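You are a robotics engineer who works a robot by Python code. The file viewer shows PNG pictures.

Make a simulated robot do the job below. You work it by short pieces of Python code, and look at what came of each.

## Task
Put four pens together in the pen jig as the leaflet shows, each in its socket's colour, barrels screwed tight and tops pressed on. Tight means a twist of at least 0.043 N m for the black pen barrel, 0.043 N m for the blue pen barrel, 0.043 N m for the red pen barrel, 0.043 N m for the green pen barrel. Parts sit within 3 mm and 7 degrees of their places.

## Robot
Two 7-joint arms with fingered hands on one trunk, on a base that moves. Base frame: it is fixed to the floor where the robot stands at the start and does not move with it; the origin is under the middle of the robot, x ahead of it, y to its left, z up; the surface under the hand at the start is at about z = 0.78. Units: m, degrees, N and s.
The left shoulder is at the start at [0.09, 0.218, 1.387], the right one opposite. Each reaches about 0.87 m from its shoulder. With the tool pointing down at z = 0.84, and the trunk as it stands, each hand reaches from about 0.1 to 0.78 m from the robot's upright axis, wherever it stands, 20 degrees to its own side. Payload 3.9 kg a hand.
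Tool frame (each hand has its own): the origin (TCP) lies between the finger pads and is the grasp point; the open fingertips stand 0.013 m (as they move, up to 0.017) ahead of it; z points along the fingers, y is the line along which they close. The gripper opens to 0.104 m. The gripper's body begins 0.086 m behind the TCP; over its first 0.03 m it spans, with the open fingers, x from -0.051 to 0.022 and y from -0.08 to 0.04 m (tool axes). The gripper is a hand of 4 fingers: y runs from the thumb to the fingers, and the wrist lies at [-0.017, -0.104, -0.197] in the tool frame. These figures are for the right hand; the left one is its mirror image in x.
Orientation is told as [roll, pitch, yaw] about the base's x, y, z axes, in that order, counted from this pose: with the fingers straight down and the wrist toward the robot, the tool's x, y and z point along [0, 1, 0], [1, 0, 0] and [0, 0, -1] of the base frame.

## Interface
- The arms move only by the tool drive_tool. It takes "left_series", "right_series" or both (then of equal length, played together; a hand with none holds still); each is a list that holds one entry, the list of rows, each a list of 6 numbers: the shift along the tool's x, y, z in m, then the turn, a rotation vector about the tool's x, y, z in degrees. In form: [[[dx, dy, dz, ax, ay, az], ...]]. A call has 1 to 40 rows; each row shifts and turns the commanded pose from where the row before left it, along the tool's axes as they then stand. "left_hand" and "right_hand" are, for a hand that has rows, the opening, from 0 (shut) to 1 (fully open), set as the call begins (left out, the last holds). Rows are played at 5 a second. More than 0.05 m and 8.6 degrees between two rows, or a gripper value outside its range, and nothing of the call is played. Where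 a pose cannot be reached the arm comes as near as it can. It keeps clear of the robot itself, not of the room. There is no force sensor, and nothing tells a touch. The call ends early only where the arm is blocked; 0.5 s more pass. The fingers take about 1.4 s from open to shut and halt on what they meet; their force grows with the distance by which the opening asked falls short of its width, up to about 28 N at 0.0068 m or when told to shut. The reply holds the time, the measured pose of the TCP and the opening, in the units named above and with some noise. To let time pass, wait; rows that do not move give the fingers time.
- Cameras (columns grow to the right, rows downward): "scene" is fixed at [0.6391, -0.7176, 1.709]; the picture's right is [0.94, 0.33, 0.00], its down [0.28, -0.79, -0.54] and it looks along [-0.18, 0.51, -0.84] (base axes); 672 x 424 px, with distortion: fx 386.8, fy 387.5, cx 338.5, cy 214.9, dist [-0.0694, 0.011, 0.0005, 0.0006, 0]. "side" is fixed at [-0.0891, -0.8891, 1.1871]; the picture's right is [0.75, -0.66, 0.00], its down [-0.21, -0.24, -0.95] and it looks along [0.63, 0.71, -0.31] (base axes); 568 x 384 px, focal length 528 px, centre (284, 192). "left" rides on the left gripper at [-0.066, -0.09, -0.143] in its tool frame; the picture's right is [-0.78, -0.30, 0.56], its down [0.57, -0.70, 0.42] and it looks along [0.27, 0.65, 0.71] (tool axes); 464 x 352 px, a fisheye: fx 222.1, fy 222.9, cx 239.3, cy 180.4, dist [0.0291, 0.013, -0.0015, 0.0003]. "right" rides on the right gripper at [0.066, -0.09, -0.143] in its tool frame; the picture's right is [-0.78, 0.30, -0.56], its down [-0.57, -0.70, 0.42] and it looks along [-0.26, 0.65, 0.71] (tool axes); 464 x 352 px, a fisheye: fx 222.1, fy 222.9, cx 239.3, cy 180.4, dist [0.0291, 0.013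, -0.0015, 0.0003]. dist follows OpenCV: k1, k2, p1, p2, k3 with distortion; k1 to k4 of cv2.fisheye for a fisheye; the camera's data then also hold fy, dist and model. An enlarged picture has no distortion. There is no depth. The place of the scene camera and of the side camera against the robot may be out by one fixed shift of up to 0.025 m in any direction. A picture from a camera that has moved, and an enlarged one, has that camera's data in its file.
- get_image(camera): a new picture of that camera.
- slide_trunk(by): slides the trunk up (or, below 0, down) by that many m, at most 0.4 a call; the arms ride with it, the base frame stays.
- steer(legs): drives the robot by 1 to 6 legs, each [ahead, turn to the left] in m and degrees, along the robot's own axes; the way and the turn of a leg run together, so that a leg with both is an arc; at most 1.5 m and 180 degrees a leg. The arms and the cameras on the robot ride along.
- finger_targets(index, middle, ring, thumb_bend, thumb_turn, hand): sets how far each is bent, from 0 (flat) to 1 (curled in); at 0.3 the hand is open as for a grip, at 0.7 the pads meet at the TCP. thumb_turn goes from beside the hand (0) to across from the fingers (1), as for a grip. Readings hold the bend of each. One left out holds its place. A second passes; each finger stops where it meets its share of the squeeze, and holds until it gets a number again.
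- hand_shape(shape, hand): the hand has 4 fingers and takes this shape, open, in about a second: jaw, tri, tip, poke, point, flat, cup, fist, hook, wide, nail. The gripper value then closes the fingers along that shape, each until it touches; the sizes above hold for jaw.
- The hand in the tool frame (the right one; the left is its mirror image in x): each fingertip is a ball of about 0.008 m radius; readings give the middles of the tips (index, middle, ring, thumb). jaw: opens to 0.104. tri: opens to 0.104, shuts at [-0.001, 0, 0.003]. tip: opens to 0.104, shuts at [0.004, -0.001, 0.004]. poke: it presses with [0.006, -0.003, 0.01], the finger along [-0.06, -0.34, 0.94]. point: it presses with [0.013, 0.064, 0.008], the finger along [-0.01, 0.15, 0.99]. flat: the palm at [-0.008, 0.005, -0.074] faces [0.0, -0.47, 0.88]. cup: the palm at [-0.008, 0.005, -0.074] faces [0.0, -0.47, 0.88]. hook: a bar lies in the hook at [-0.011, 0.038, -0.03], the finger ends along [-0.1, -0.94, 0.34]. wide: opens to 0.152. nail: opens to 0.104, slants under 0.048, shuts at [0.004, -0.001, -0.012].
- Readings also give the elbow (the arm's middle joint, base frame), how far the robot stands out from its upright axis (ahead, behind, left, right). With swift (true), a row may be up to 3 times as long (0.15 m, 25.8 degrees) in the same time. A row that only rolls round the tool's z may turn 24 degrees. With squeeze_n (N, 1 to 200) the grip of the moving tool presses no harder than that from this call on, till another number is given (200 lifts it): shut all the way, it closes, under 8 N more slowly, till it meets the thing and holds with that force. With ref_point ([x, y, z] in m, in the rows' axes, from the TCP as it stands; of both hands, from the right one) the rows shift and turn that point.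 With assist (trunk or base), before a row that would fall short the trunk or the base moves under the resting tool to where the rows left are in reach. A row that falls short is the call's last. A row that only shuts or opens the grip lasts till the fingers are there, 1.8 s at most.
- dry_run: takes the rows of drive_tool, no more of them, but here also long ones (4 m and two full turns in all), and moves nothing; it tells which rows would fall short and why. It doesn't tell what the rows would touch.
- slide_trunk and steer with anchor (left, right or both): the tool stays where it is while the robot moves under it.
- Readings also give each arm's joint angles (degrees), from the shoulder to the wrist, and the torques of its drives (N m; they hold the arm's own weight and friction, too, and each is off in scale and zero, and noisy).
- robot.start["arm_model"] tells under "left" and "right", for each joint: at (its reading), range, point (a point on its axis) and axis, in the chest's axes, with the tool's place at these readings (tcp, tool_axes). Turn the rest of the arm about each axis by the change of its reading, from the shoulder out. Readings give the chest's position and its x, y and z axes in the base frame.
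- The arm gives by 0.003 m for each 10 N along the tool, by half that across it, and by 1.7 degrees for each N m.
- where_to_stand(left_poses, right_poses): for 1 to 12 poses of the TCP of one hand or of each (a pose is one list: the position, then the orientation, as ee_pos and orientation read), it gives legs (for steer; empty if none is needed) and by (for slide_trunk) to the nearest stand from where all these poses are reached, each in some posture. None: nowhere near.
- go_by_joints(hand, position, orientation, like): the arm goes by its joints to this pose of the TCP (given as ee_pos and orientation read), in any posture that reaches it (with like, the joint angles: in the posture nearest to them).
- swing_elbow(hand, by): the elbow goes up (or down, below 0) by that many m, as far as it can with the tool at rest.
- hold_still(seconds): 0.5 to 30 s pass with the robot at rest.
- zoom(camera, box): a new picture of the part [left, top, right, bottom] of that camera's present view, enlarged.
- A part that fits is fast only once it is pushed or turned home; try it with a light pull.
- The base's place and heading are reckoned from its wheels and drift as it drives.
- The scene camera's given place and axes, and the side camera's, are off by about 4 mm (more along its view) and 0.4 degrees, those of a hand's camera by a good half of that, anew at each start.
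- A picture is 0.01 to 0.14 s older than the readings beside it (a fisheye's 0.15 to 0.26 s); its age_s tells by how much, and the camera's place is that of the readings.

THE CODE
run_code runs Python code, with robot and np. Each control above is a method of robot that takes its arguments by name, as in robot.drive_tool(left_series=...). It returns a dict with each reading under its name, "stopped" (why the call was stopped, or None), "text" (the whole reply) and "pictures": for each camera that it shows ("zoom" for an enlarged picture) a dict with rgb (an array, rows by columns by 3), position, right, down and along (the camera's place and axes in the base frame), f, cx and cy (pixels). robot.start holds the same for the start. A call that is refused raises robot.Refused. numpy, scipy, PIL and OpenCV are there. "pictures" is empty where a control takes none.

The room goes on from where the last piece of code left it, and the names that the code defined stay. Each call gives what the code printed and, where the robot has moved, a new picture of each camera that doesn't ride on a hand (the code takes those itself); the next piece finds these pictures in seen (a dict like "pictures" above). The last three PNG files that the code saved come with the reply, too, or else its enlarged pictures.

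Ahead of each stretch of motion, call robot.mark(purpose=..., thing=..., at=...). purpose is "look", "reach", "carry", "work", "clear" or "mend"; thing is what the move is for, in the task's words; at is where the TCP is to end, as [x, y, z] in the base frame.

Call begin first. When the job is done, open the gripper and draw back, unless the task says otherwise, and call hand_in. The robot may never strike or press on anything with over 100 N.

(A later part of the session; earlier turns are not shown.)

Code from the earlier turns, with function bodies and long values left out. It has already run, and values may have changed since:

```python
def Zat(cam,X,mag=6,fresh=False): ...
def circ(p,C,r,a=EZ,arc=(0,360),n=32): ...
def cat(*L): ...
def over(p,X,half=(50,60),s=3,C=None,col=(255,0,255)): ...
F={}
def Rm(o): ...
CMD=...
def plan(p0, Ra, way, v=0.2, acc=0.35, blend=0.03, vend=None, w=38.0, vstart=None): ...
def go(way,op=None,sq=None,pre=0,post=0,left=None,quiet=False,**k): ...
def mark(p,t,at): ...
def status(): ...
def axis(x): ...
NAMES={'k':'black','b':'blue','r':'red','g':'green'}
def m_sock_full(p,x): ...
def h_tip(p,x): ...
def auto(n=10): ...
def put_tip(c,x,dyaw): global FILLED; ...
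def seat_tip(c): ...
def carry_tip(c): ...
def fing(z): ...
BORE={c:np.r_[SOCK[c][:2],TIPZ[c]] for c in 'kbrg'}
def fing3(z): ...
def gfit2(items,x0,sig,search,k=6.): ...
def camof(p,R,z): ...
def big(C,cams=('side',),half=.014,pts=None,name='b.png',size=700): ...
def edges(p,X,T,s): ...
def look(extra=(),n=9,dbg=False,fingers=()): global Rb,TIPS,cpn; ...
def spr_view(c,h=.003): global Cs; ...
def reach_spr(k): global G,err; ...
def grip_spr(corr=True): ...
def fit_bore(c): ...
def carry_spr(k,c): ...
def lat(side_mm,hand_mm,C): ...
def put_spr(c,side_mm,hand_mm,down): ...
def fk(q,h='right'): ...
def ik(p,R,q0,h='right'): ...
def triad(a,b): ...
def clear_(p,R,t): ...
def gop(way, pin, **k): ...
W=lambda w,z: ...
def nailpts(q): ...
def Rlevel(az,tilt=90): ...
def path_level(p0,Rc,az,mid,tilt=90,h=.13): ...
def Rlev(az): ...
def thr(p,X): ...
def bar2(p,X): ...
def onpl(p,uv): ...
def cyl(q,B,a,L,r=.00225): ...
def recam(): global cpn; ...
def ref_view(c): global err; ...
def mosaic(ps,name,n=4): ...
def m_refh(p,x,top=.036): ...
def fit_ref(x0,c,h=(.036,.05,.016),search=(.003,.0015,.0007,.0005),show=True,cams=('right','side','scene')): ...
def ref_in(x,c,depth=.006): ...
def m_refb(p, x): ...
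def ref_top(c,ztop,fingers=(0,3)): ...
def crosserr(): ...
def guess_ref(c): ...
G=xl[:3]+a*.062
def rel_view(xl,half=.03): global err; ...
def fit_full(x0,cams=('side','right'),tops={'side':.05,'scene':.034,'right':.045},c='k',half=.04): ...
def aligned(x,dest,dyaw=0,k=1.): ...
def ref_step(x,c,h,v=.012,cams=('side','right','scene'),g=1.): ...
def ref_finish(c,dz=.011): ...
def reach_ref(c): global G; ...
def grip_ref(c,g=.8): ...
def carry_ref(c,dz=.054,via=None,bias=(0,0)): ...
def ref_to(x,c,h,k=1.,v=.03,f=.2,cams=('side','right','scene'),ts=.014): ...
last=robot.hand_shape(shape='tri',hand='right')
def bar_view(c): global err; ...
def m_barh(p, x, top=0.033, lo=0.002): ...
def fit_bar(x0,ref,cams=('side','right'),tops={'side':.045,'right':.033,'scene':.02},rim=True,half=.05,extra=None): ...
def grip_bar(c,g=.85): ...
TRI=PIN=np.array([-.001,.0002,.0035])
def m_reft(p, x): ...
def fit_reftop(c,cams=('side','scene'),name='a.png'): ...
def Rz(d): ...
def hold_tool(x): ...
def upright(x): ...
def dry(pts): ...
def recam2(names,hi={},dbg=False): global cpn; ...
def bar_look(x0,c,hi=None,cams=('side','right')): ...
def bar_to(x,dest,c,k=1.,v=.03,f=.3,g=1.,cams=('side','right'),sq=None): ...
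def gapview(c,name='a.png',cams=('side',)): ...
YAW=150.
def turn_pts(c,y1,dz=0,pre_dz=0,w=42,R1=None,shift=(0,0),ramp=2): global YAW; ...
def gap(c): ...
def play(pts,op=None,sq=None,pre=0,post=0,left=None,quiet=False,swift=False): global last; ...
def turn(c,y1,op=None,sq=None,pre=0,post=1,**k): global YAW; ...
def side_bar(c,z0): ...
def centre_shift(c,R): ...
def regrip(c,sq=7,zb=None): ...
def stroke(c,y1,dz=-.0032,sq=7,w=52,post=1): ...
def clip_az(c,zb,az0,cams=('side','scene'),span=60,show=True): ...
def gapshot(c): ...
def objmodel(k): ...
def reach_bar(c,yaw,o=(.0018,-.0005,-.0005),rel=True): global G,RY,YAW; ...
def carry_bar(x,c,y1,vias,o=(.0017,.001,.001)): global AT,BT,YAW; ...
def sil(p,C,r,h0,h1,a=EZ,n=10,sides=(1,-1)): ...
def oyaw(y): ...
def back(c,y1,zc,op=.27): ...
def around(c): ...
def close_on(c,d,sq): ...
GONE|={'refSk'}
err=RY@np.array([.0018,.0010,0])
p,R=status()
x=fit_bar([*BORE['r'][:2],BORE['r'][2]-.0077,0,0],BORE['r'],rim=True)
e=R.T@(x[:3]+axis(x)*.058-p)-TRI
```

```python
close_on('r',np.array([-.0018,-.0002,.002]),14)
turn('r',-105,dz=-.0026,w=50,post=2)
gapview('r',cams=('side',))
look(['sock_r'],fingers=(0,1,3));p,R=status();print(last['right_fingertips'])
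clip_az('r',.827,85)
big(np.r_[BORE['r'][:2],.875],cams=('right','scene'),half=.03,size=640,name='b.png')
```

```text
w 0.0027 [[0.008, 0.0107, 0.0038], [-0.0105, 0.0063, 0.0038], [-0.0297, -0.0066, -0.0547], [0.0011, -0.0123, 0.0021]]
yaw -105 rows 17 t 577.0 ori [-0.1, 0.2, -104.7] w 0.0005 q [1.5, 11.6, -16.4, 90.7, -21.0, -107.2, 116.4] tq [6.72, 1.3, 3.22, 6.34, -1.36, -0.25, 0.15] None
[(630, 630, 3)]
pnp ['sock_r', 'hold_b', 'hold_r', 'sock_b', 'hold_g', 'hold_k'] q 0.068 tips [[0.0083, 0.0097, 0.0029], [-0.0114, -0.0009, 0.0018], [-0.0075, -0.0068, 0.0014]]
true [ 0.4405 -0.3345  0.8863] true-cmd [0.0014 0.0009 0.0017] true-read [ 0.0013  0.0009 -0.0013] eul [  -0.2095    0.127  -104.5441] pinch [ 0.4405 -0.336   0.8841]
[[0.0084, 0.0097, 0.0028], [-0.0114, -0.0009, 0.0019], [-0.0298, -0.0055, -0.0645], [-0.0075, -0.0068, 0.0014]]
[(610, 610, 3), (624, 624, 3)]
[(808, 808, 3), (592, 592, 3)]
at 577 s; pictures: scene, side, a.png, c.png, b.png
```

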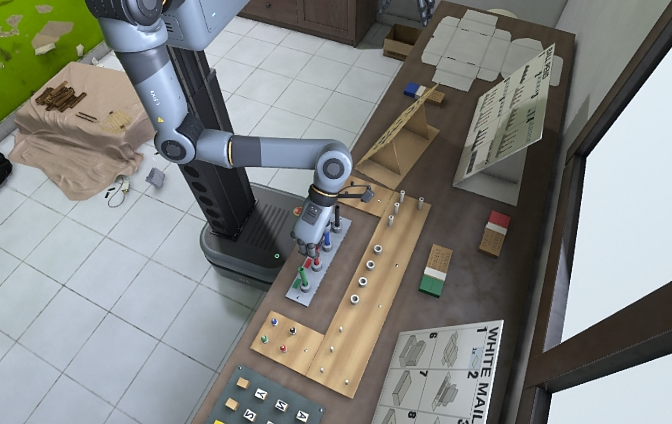

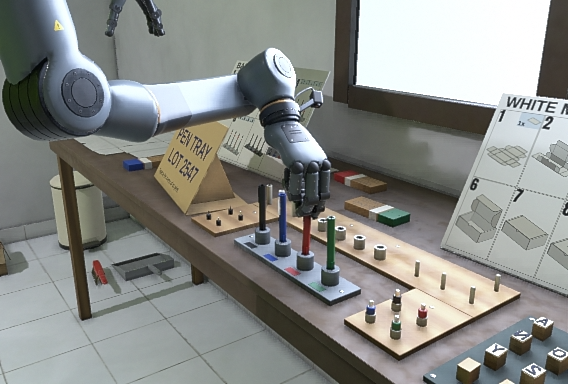

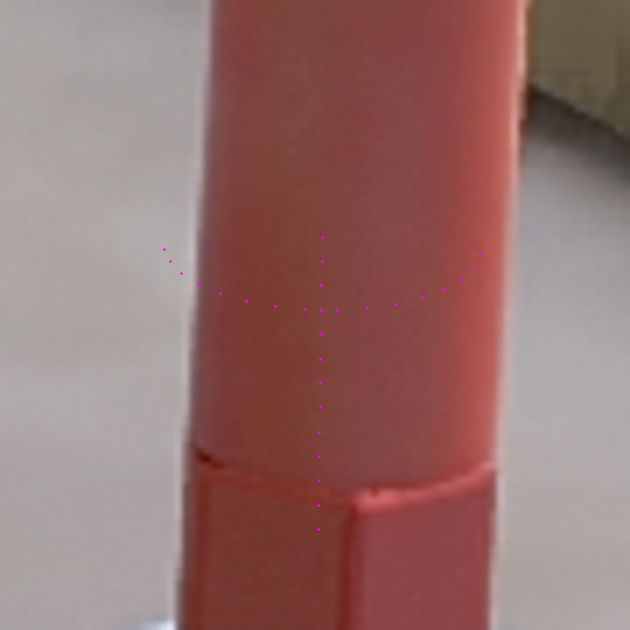

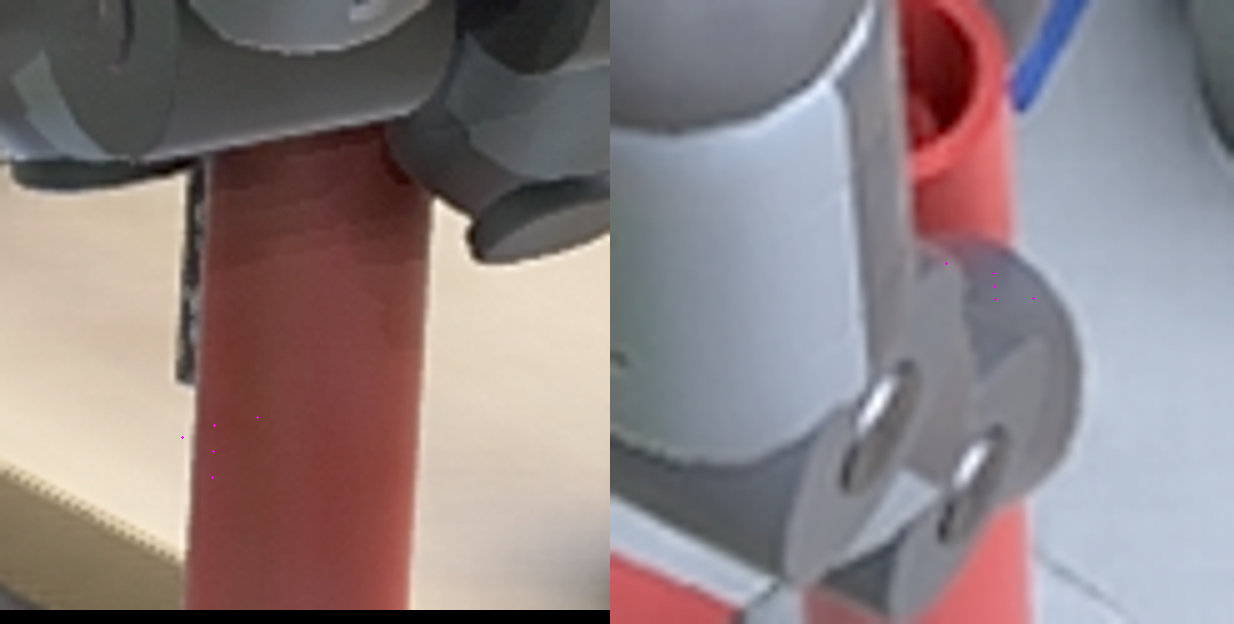

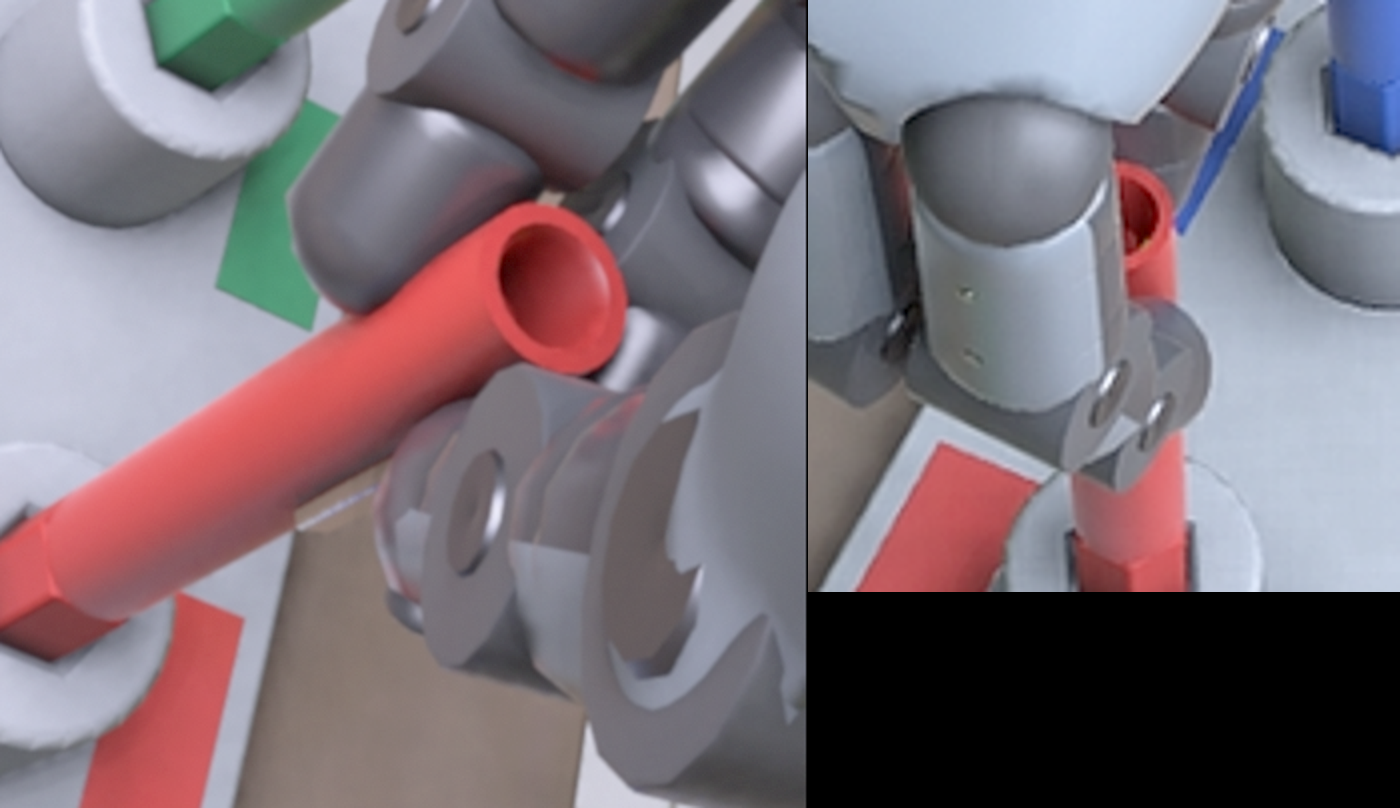

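```python
print({k:np.round(v,4) for k,v in F.items()})
C=np.array([.419,-.532,.805])
big(C,cams=('side','scene'),half=.055,size=850,name='a.png')
```

```text
{'sock_k': array([ 0.4498, -0.213 ,  0.8142, -0.0925,  0.007 ,  0.0139,  0.0074,  0.0007]), 'sock_b': array([ 0.4439, -0.2745,  0.8139, -0.0925,  0.007 ,  0.0139,  0.0072,  0.0005]), 'sock_r': array([ 0.438 , -0.3362,  0.8138, -0.0925,  0.007 ,  0.0138,  0.0073,  0.0005]), 'sock_g': array([ 0.4321, -0.3978,  0.8136, -0.0925,  0.007 ,  0.0138,  0.0072,  0.0005]), 'hold_k': array([ 0.5577, -0.3917,  0.8093,  0.0099,  0.0199]), 'hold_b': array([ 0.5673, -0.2921,  0.8094,  0.0099,  0.0199]), 'hold_r': array([ 0.5721, -0.2424,  0.8096,  0.0099,  0.0199]), 'hold_g': array([ 0.5625, -0.3419,  0.8094,  0.0099,  0.0199]), 'tip_k': array([ 0.5578, -0.3916,  0.8341, -0.038 ,  0.0064,  0.0045,  0.0036]), 'tip_b': array([ 0.5674, -0.2921,  0.8342, -0.0346,  0.0064,  0.0045,  0.0035]), 'tip_r': array([ 0.5722, -0.2422,  0.8343, -0.0593,  0.0064,  0.0044,  0.0035]), 'tip_g': array([ 0.5626, -0.3419,  0.8342, -0.0279,  0.0064,  0.0039,  0.0034]), 'spr1': array([ 0.4399, -0.0538,  0.7997,  0.0049,  0.0097]), 'spr2': array([ 0.4361, -0.0936,  0.7996,  0.0049,  0.0098]), 'spr3': array([ 0.4896, -0.0585,  0.7998,  0.0049,  0.0097]), 'spr4': array([ 0.4858, -0.0984,  0.7997,  0.0049,  0.0098]), 'ref_k': array([ 0.5852, -0.1084,  0.8866,  0.0028,  0.0347]), 'ref_b': array([ 0.6445, -0.0671,  0.8868,  0.0028,  0.0349]), 'ref_r': array([ 0.5807, -0.1535,  0.8869,  0.0028,  0.035 ]), 'ref_g': array([ 0.5894, -0.0634,  0.8867,  0.0027,  0.0348]), 'bar_k': array([ 0.5405, -0.5707,  0.8585,  0.0059,  0.0044,  0.0694]), 'bar_b': array([ 0.5501, -0.4713,  0.8588,  0.0059,  0.0043,  0.0695]), 'bar_r': array([ 0.6002, -0.5764,  0.8585,  0.0059,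  0.0044,  0.0695]), 'bar_g': array([ 0.5454, -0.521 ,  0.8586,  0.0059,  0.0044,  0.0695]), 'top_k': array([ 0.446 , -0.5117,  0.8193,  0.003 ,  0.0058,  0.0081,  0.018 ]), 'top_b': array([ 0.3967, -0.5069,  0.8191,  0.0029,  0.0058,  0.008 ,  0.0181]), 'top_r': array([ 0.4419, -0.5562,  0.8163,  0.0028,  0.0058,  0.0053,  0.0153]), 'top_g': array([ 0.3921, -0.5518,  0.8192,  0.0029,  0.0059,  0.0082,  0.018 ]), 'refSk': array([ 0.45  , -0.2127,  0.89  ]), 'refSb': array([ 0.444 , -0.2746,  0.89  ]), 'refSr': array([ 0.438 , -0.3359,  0.89  ]), 'refSg': array([ 0.432 , -0.3981,  0.89  ]), 'penSb': array([ 0.444 , -0.2746,  0.8972])}
[(1000, 1000, 3), (828, 828, 3)]
at 577 s; pictures: a.png
```

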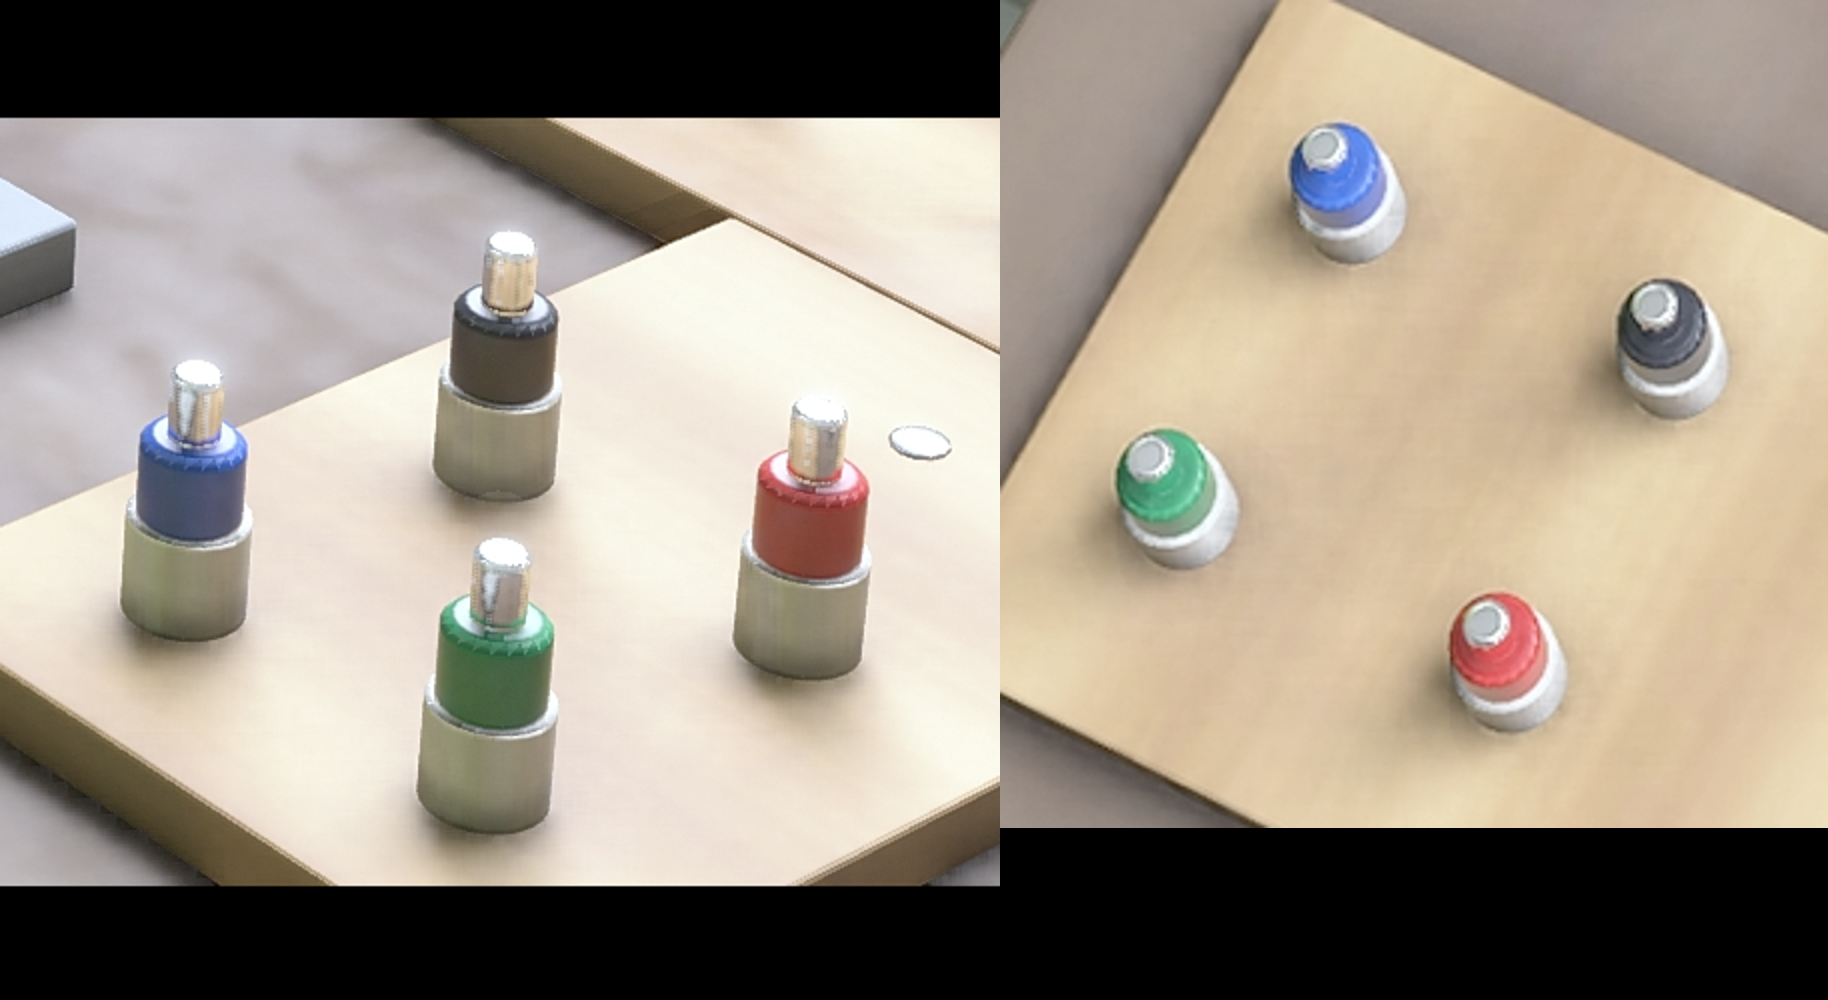

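```python
from PIL import Image
z=robot.zoom(camera='scene',box=[455,40,567,180])['pictures']['zoom']
Image.fromarray(z['rgb']).save('a.png');print(z['rgb'].shape)
z=robot.zoom(camera='side',box=[215,100,310,170])['pictures']['zoom']
Image.fromarray(z['rgb']).resize((1136,int(1136*z['rgb'].shape[0]/z['rgb'].shape[1]))).save('b.png')
```

```text
(422, 672, 3)
at 577 s; pictures: a.png, b.png
```

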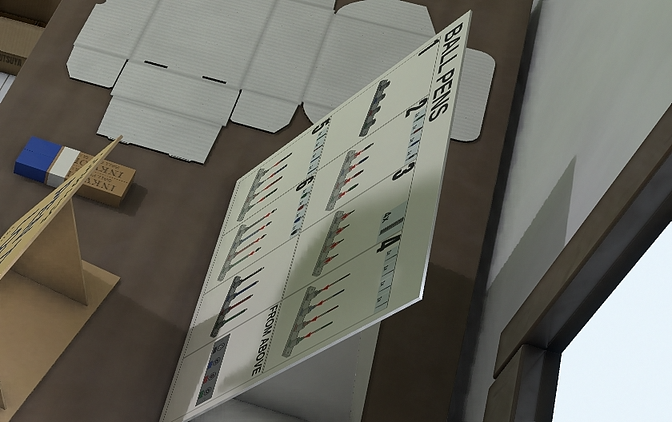

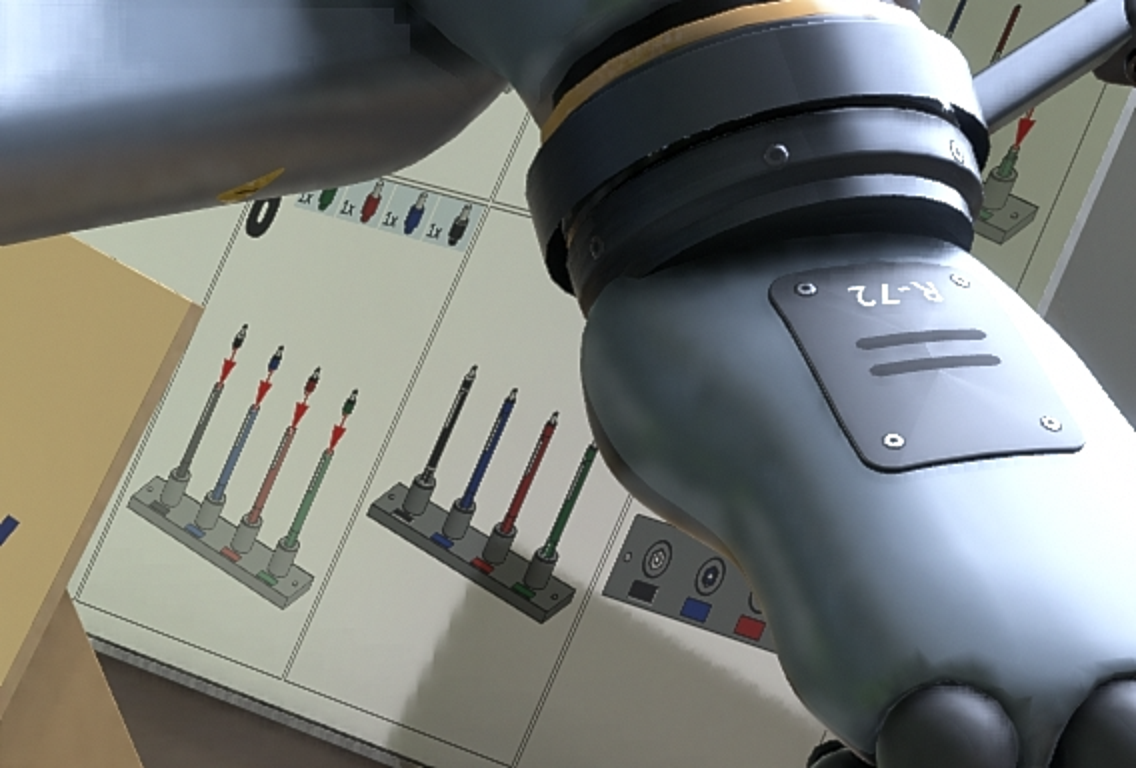

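```python
def m_tp(p,x,plug=0):
    # x: centre of the body's underside, tilt
    a=axis(x);C=x[:3]
    L=[sil(p,C,.00585,.001,.0085,a,n=8),circ(p,C,.0058,a,arc=(-70,70),n=12),sil(p,C,.00295,.0125,.0168,a,n=4),circ(p,C+a*.0176,.0027,a,arc=(110,250),n=8),
       circ(p,C+a*.0094,.0056,a,arc=(90,130),n=4),circ(p,C+a*.0094,.0056,a,arc=(230,270),n=4)]
    if plug:L+=[sil(p,C,PLUG[0],-PLUG[1]+.0012,-.0025,a,n=4),circ(p,C-a*PLUG[1],PLUG[2],a,arc=(-70,70),n=8)]
    return cat(*L)
TB={};ims=[]
for c in 'kbrg':
    B=np.r_[F['top_'+c][:2],.8012];items=[(Zat(cam,B+[0,0,.008],6),lambda p,x:(p,)+m_tp(p,x)) for cam in('side','scene')]
    x,q=gfit2(items,[*B,0,0],[.001,.001,.0005,.003,.003],(.001,.0008,.0005),k=2.);TB[c]=x[:3];print(c,x.round(4),(x[:3]-B)*1e3,q)
    for p,fn in items:
        sc=p['f']/((B-p['position'])@p['along']);h=int(.016*sc);ims.append(over(p,fn(p,x)[1],(h,h),max(1,round(220/h)),C=B+[0,0,.006]))
mosaic(ims,'a.png',4)
for c in 'kbrg':
    F['top_'+c]=np.r_[TB[c]+[0,0,.018],.00295,.00585,.008,.018]
    p0,Rc=CMD['right'];RY=Rm([0,0,-20]);tg=TB[c]+[0,0,.009]
    dry(plan(p0,Rc,[(p0+[0,0,.04],Rc),(np.r_[tg[:2],.92],RY),(tg,RY),(np.r_[tg[:2],.93],RY),(np.r_[BORE[c][:2],.93],RY),(np.r_[BORE[c][:2],.895],RY)],v=.24,acc=1))
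```

```text
k [ 0.446  -0.5116  0.8012 -0.0002 -0.0001] [-0.0062  0.0292 -0.001 ] 0.07795391383629492
b [ 0.3966 -0.5069  0.801  -0.0002  0.0001] [-0.0658 -0.02   -0.1571] 0.09042622630849383
r [ 0.4418 -0.5563  0.8011 -0.0003 -0.0002] [-0.1036 -0.0534 -0.0886] 0.07269153209871701
g [ 0.3923 -0.5516  0.801  -0.0002 -0.0001] [ 0.1921  0.1757 -0.1953] 0.08047524728963637
25 every row is in reach
24 every row is in reach
24 every row is in reach
23 every row is in reach
at 577 s; pictures: scene, side, a.png
```

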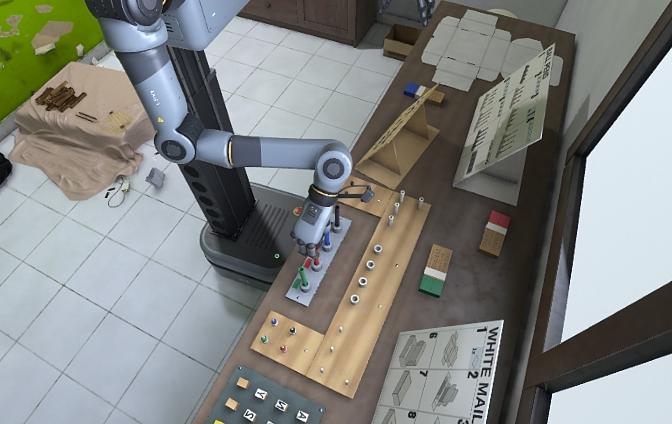

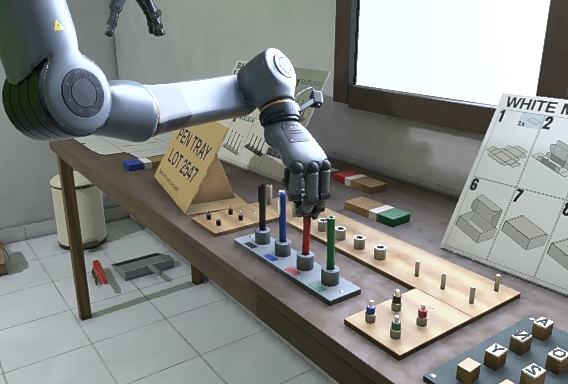

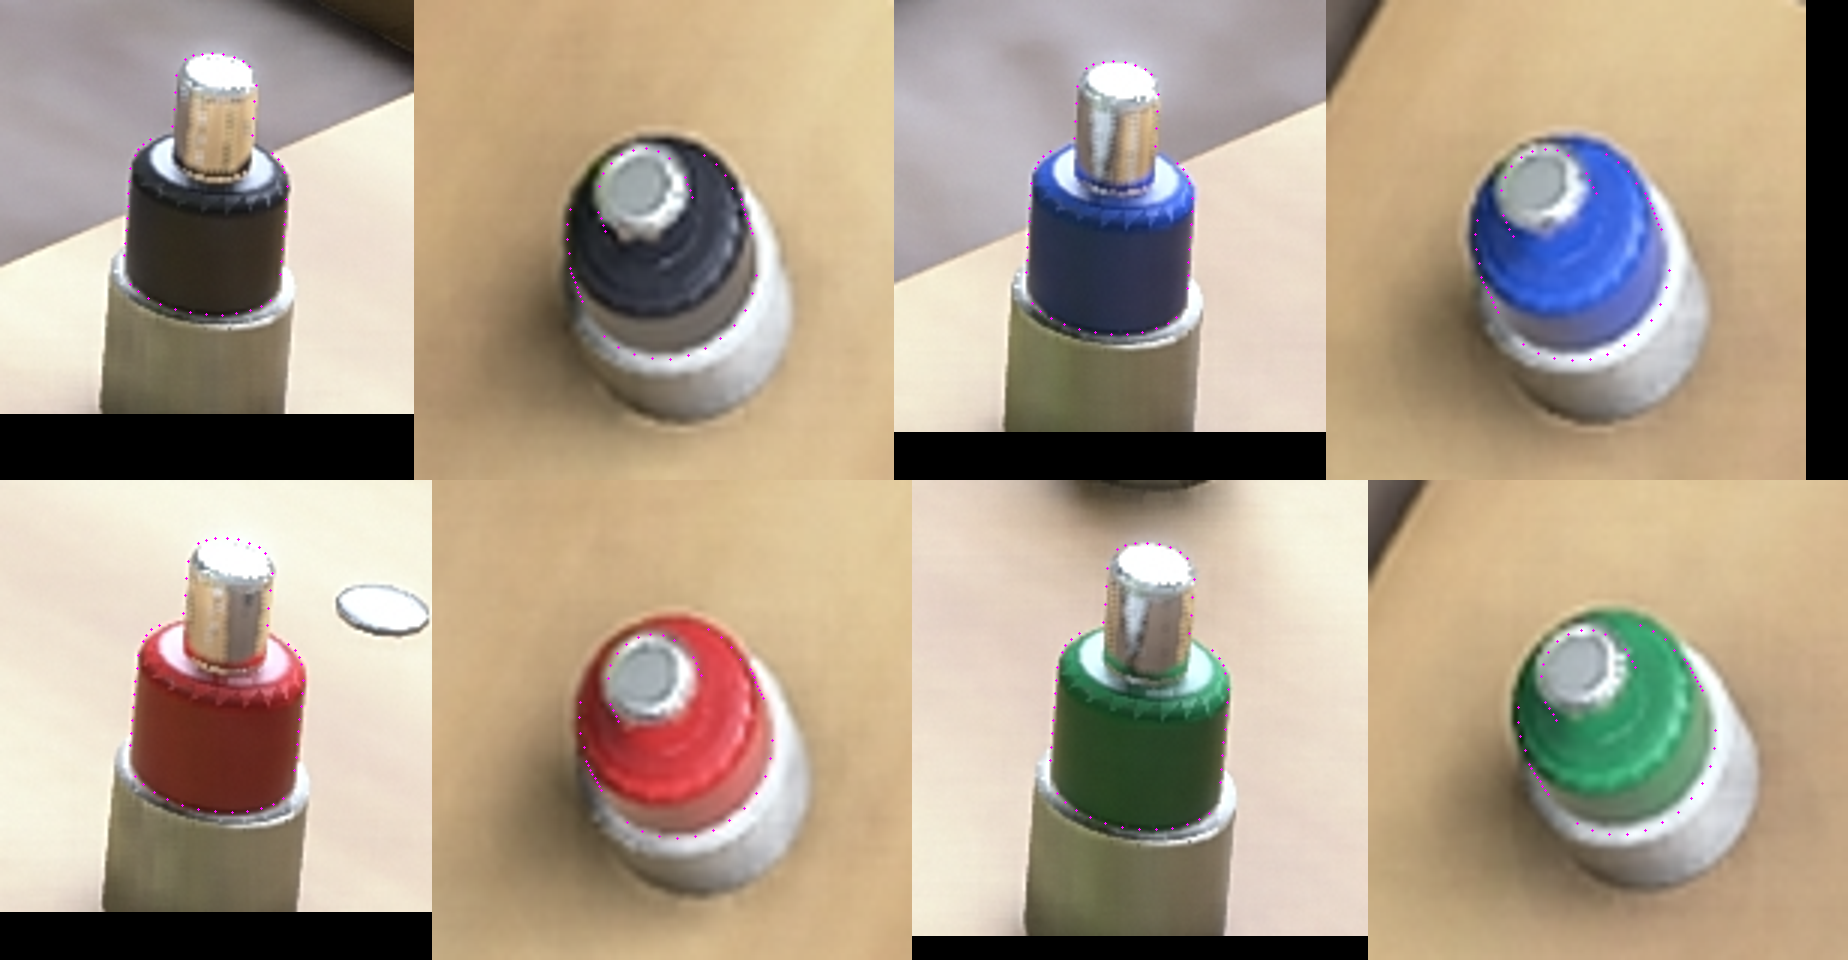

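```python
GONE|={'refSr'}
TY=-20.
def top_view(c):
    global err
    look(['top_'+c],fingers=(0,1,3));p,R=status();err=p+R@CEN-G;print('err',(err*1e3).round(1),'tool',(R.T@err*1e3).round(1))
    big(G,cams=('right','side'),half=.028,size=700,pts=lambda z:np.vstack([fing3(z),m_tp(z,np.r_[TB[c],0,0])[0]]))
CEN=np.array([-.0013,.0008,.0035])
def reach_top(c,what,o=(.0025,.001,.0015),up=.04,op=.24,h=.002):
    global G,RY,YAW
    RY=Rm([0,0,TY]);G=np.r_[TB[c][:2],.807]
    tgt=G-RY@CEN-np.array(o)+[0,0,h];p0,Rc=CMD['right']
    dy=TY-YAW;d1=np.clip(dy,-12,12);d2=np.clip(dy,-28,28)
    zt=p0[2]+up
    mid=np.r_[tgt[:2]+np.clip(.45*np.linalg.norm(p0[:2]-tgt[:2]),0,.07)*(p0[:2]-tgt[:2])/np.linalg.norm(p0[:2]-tgt[:2]),zt]
    pts=plan(p0,Rc,[(p0+[0,0,.014],Rz(d1)@Rc,.08),(p0+[0,0,up+.004],Rz(d2)@Rc,.15),(mid,Rm([0,0,YAW+d2+.8*(dy-d2)])),(tgt+[0,0,.04],RY),(tgt,RY,.05)],blend=.015)
    if not dry(pts):return
    mark('clear',what,p0+[0,0,up]);play([],op=op,pre=1,quiet=True)
    mark('reach',NAMES[c]+' top',tgt)
    play(pts,post=2,quiet=True);YAW=TY
    top_view(c)
reach_top('r','red barrel')
```

```text
19 every row is in reach
pnp ['top_r', 'sock_g', 'hold_k'] q 0.085 tips [[0.009, 0.0206, 0.0037], [-0.0106, 0.021, 0.0034], [0.0001, -0.0207, 0.0025]]
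true [ 0.4444 -0.5559  0.8115] true-cmd [ 0.0054 -0.0001  0.0005] true-read [ 0.0016  0.0002 -0.0012] eul [ -0.1011   0.1626 -19.5953] pinch [ 0.4459 -0.5515  0.8084]
err [ 2.9 -1.1  1. ] tool [-0.   3.1 -1. ]
[(800, 800, 3), (768, 768, 3)]
at 583 s; pictures: scene, side, b.png
```

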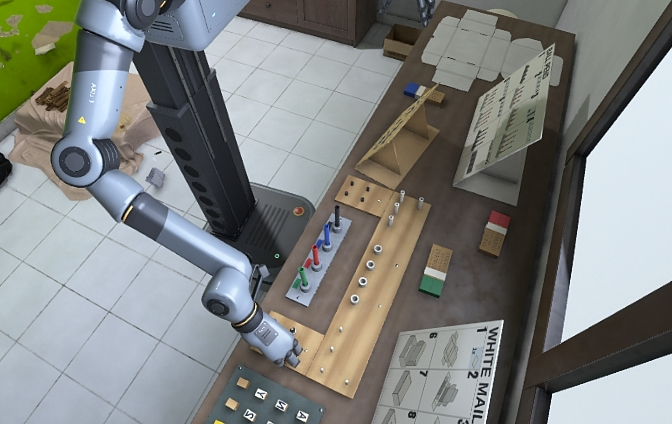

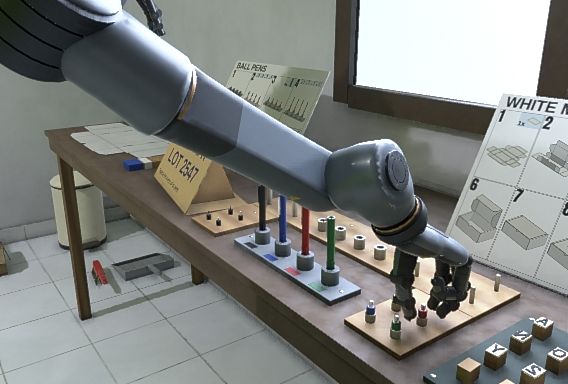

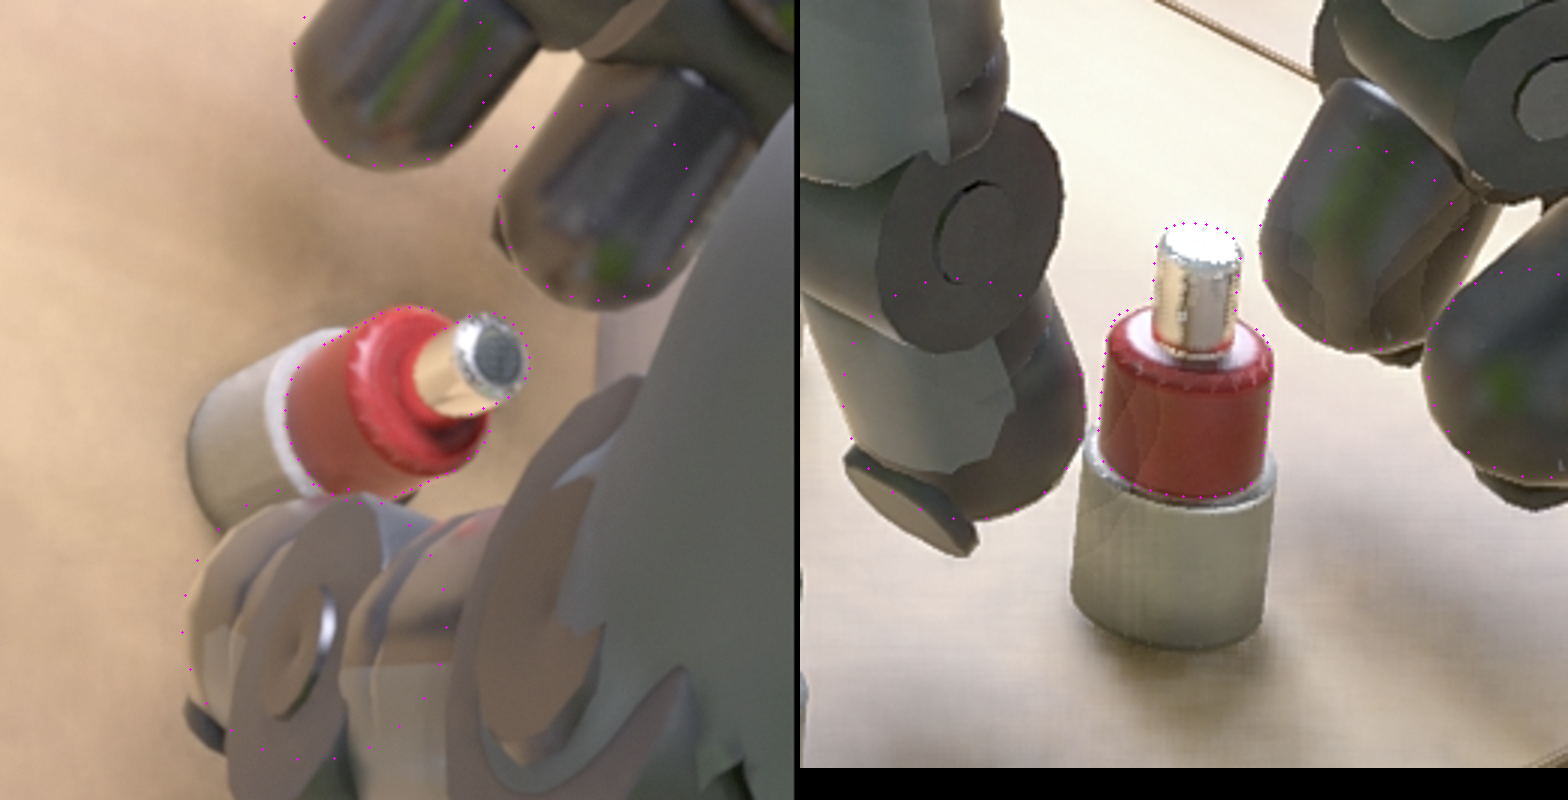

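```python
go([(CMD['right'][0]-.8*err,RY,.02)],post=1,quiet=True)
top_view('r')
big(np.array([.441,-.305,.87]),cams=('scene',),half=.1,size=1000,name='a.png')
```

```text
pnp ['top_r', 'sock_g', 'hold_k', 'hold_g'] q 0.108 tips [[0.0091, 0.0205, 0.0038], [-0.0107, 0.021, 0.0035], [0.0001, -0.0207, 0.0026]]
true [ 0.442  -0.5552  0.8108] true-cmd [ 0.0054 -0.0003  0.0006] true-read [ 0.0024 -0.0005  0.0009] eul [  0.0346   0.1196 -19.8514] pinch [ 0.4435 -0.5509  0.8077]
err [ 0.5 -0.5  0.3] tool [-0.2  0.6 -0.3]
[(800, 800, 3), (768, 768, 3)]
[(972, 972, 3)]
at 583 s; pictures: scene, side, b.png, a.png
```

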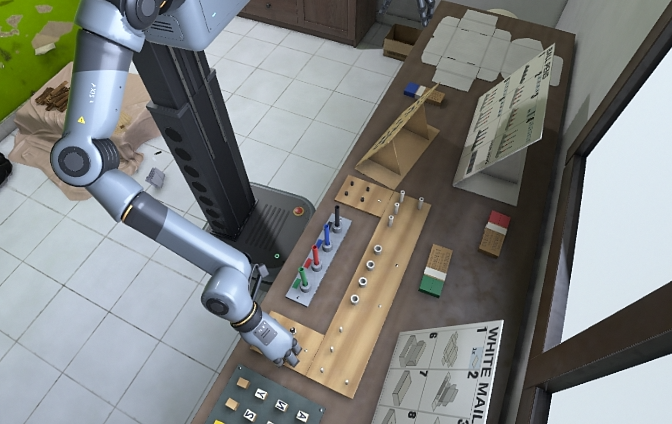

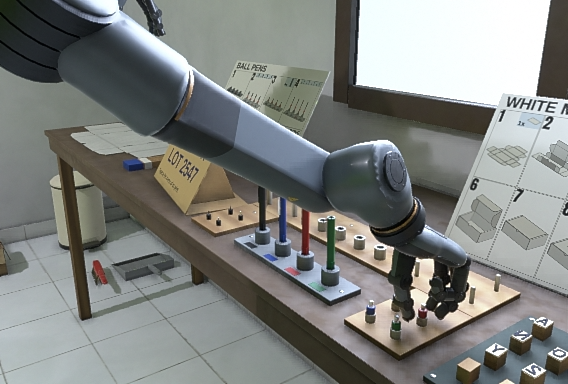

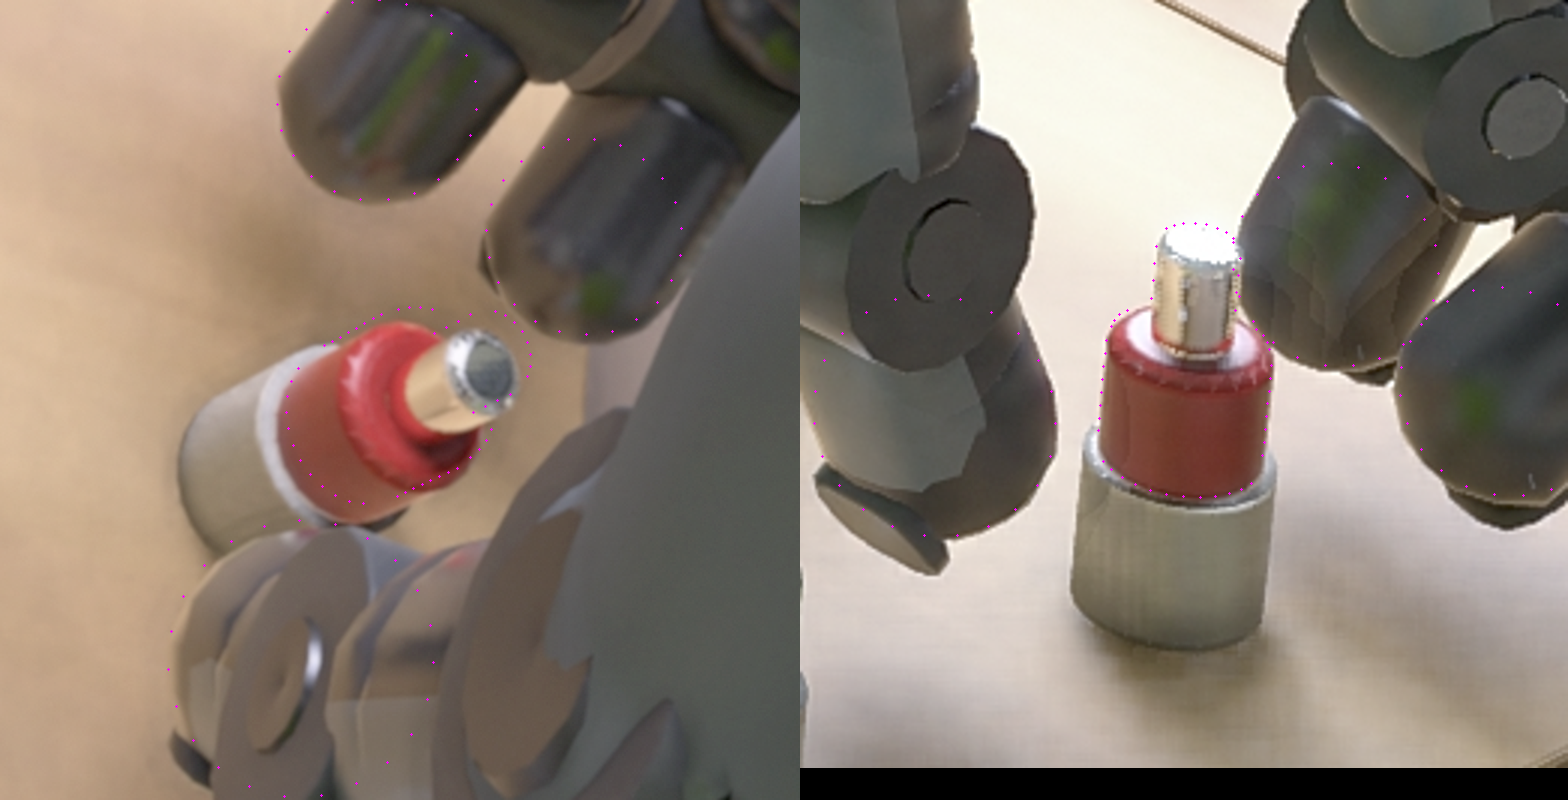

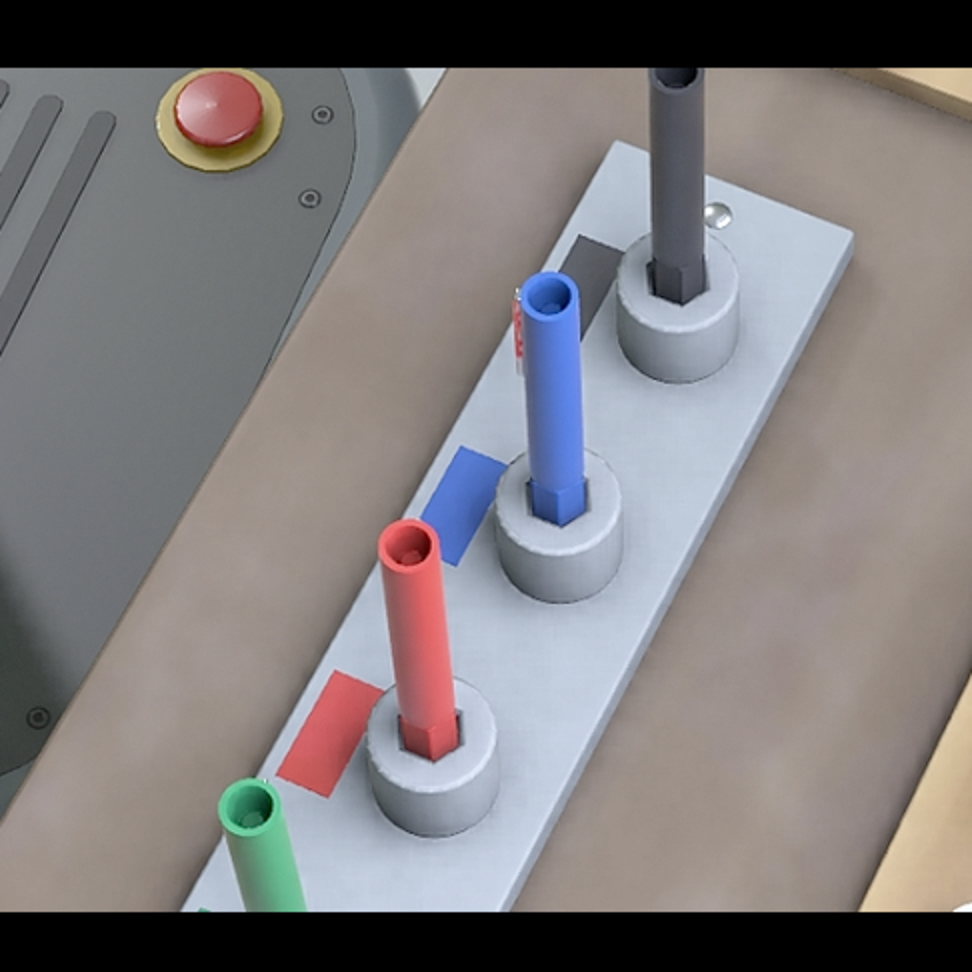

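```python
r=go([(CMD['right'][0]-.5*err,RY,.02)],op=0,sq=6,post=7);print(r['right_bend'])
GONE.add('top_r')
look(fingers=(0,1,3));p,R=status()
big(G,cams=('right','side'),half=.022,size=760,pts=lambda z:np.vstack([fing3(z),m_tp(z,np.r_[TB['r'],0,0])[0]]))
```

```text
t 586.0 stop None pos [0.4397, -0.5548, 0.8097] cmd [ 0.4364 -0.5547  0.8101] ori [0.1, 0.1, -19.5] w 0.0042 tips [[0.0073, 0.009, 0.0039], [-0.0101, 0.0082, 0.0037], [-0.0301, -0.0052, -0.0627], [0.0006, -0.0116, 0.0015]]
[0.69, 0.7, 1.0, 0.67, 1.0]
pnp ['sock_g', 'hold_k', 'hold_g'] q 0.079 tips [[0.0072, 0.0091, 0.0039], [-0.0101, 0.0082, 0.0037], [0.0005, -0.0117, 0.0017]]
true [ 0.4416 -0.5553  0.8098] true-cmd [ 0.0053 -0.0006 -0.0002] true-read [ 0.0019 -0.0005  0.0001] eul [  0.0265   0.1363 -19.5452] pinch [ 0.4417 -0.5512  0.807 ]
[(628, 628, 3), (800, 800, 3)]
at 586 s; pictures: scene, side, b.png
```

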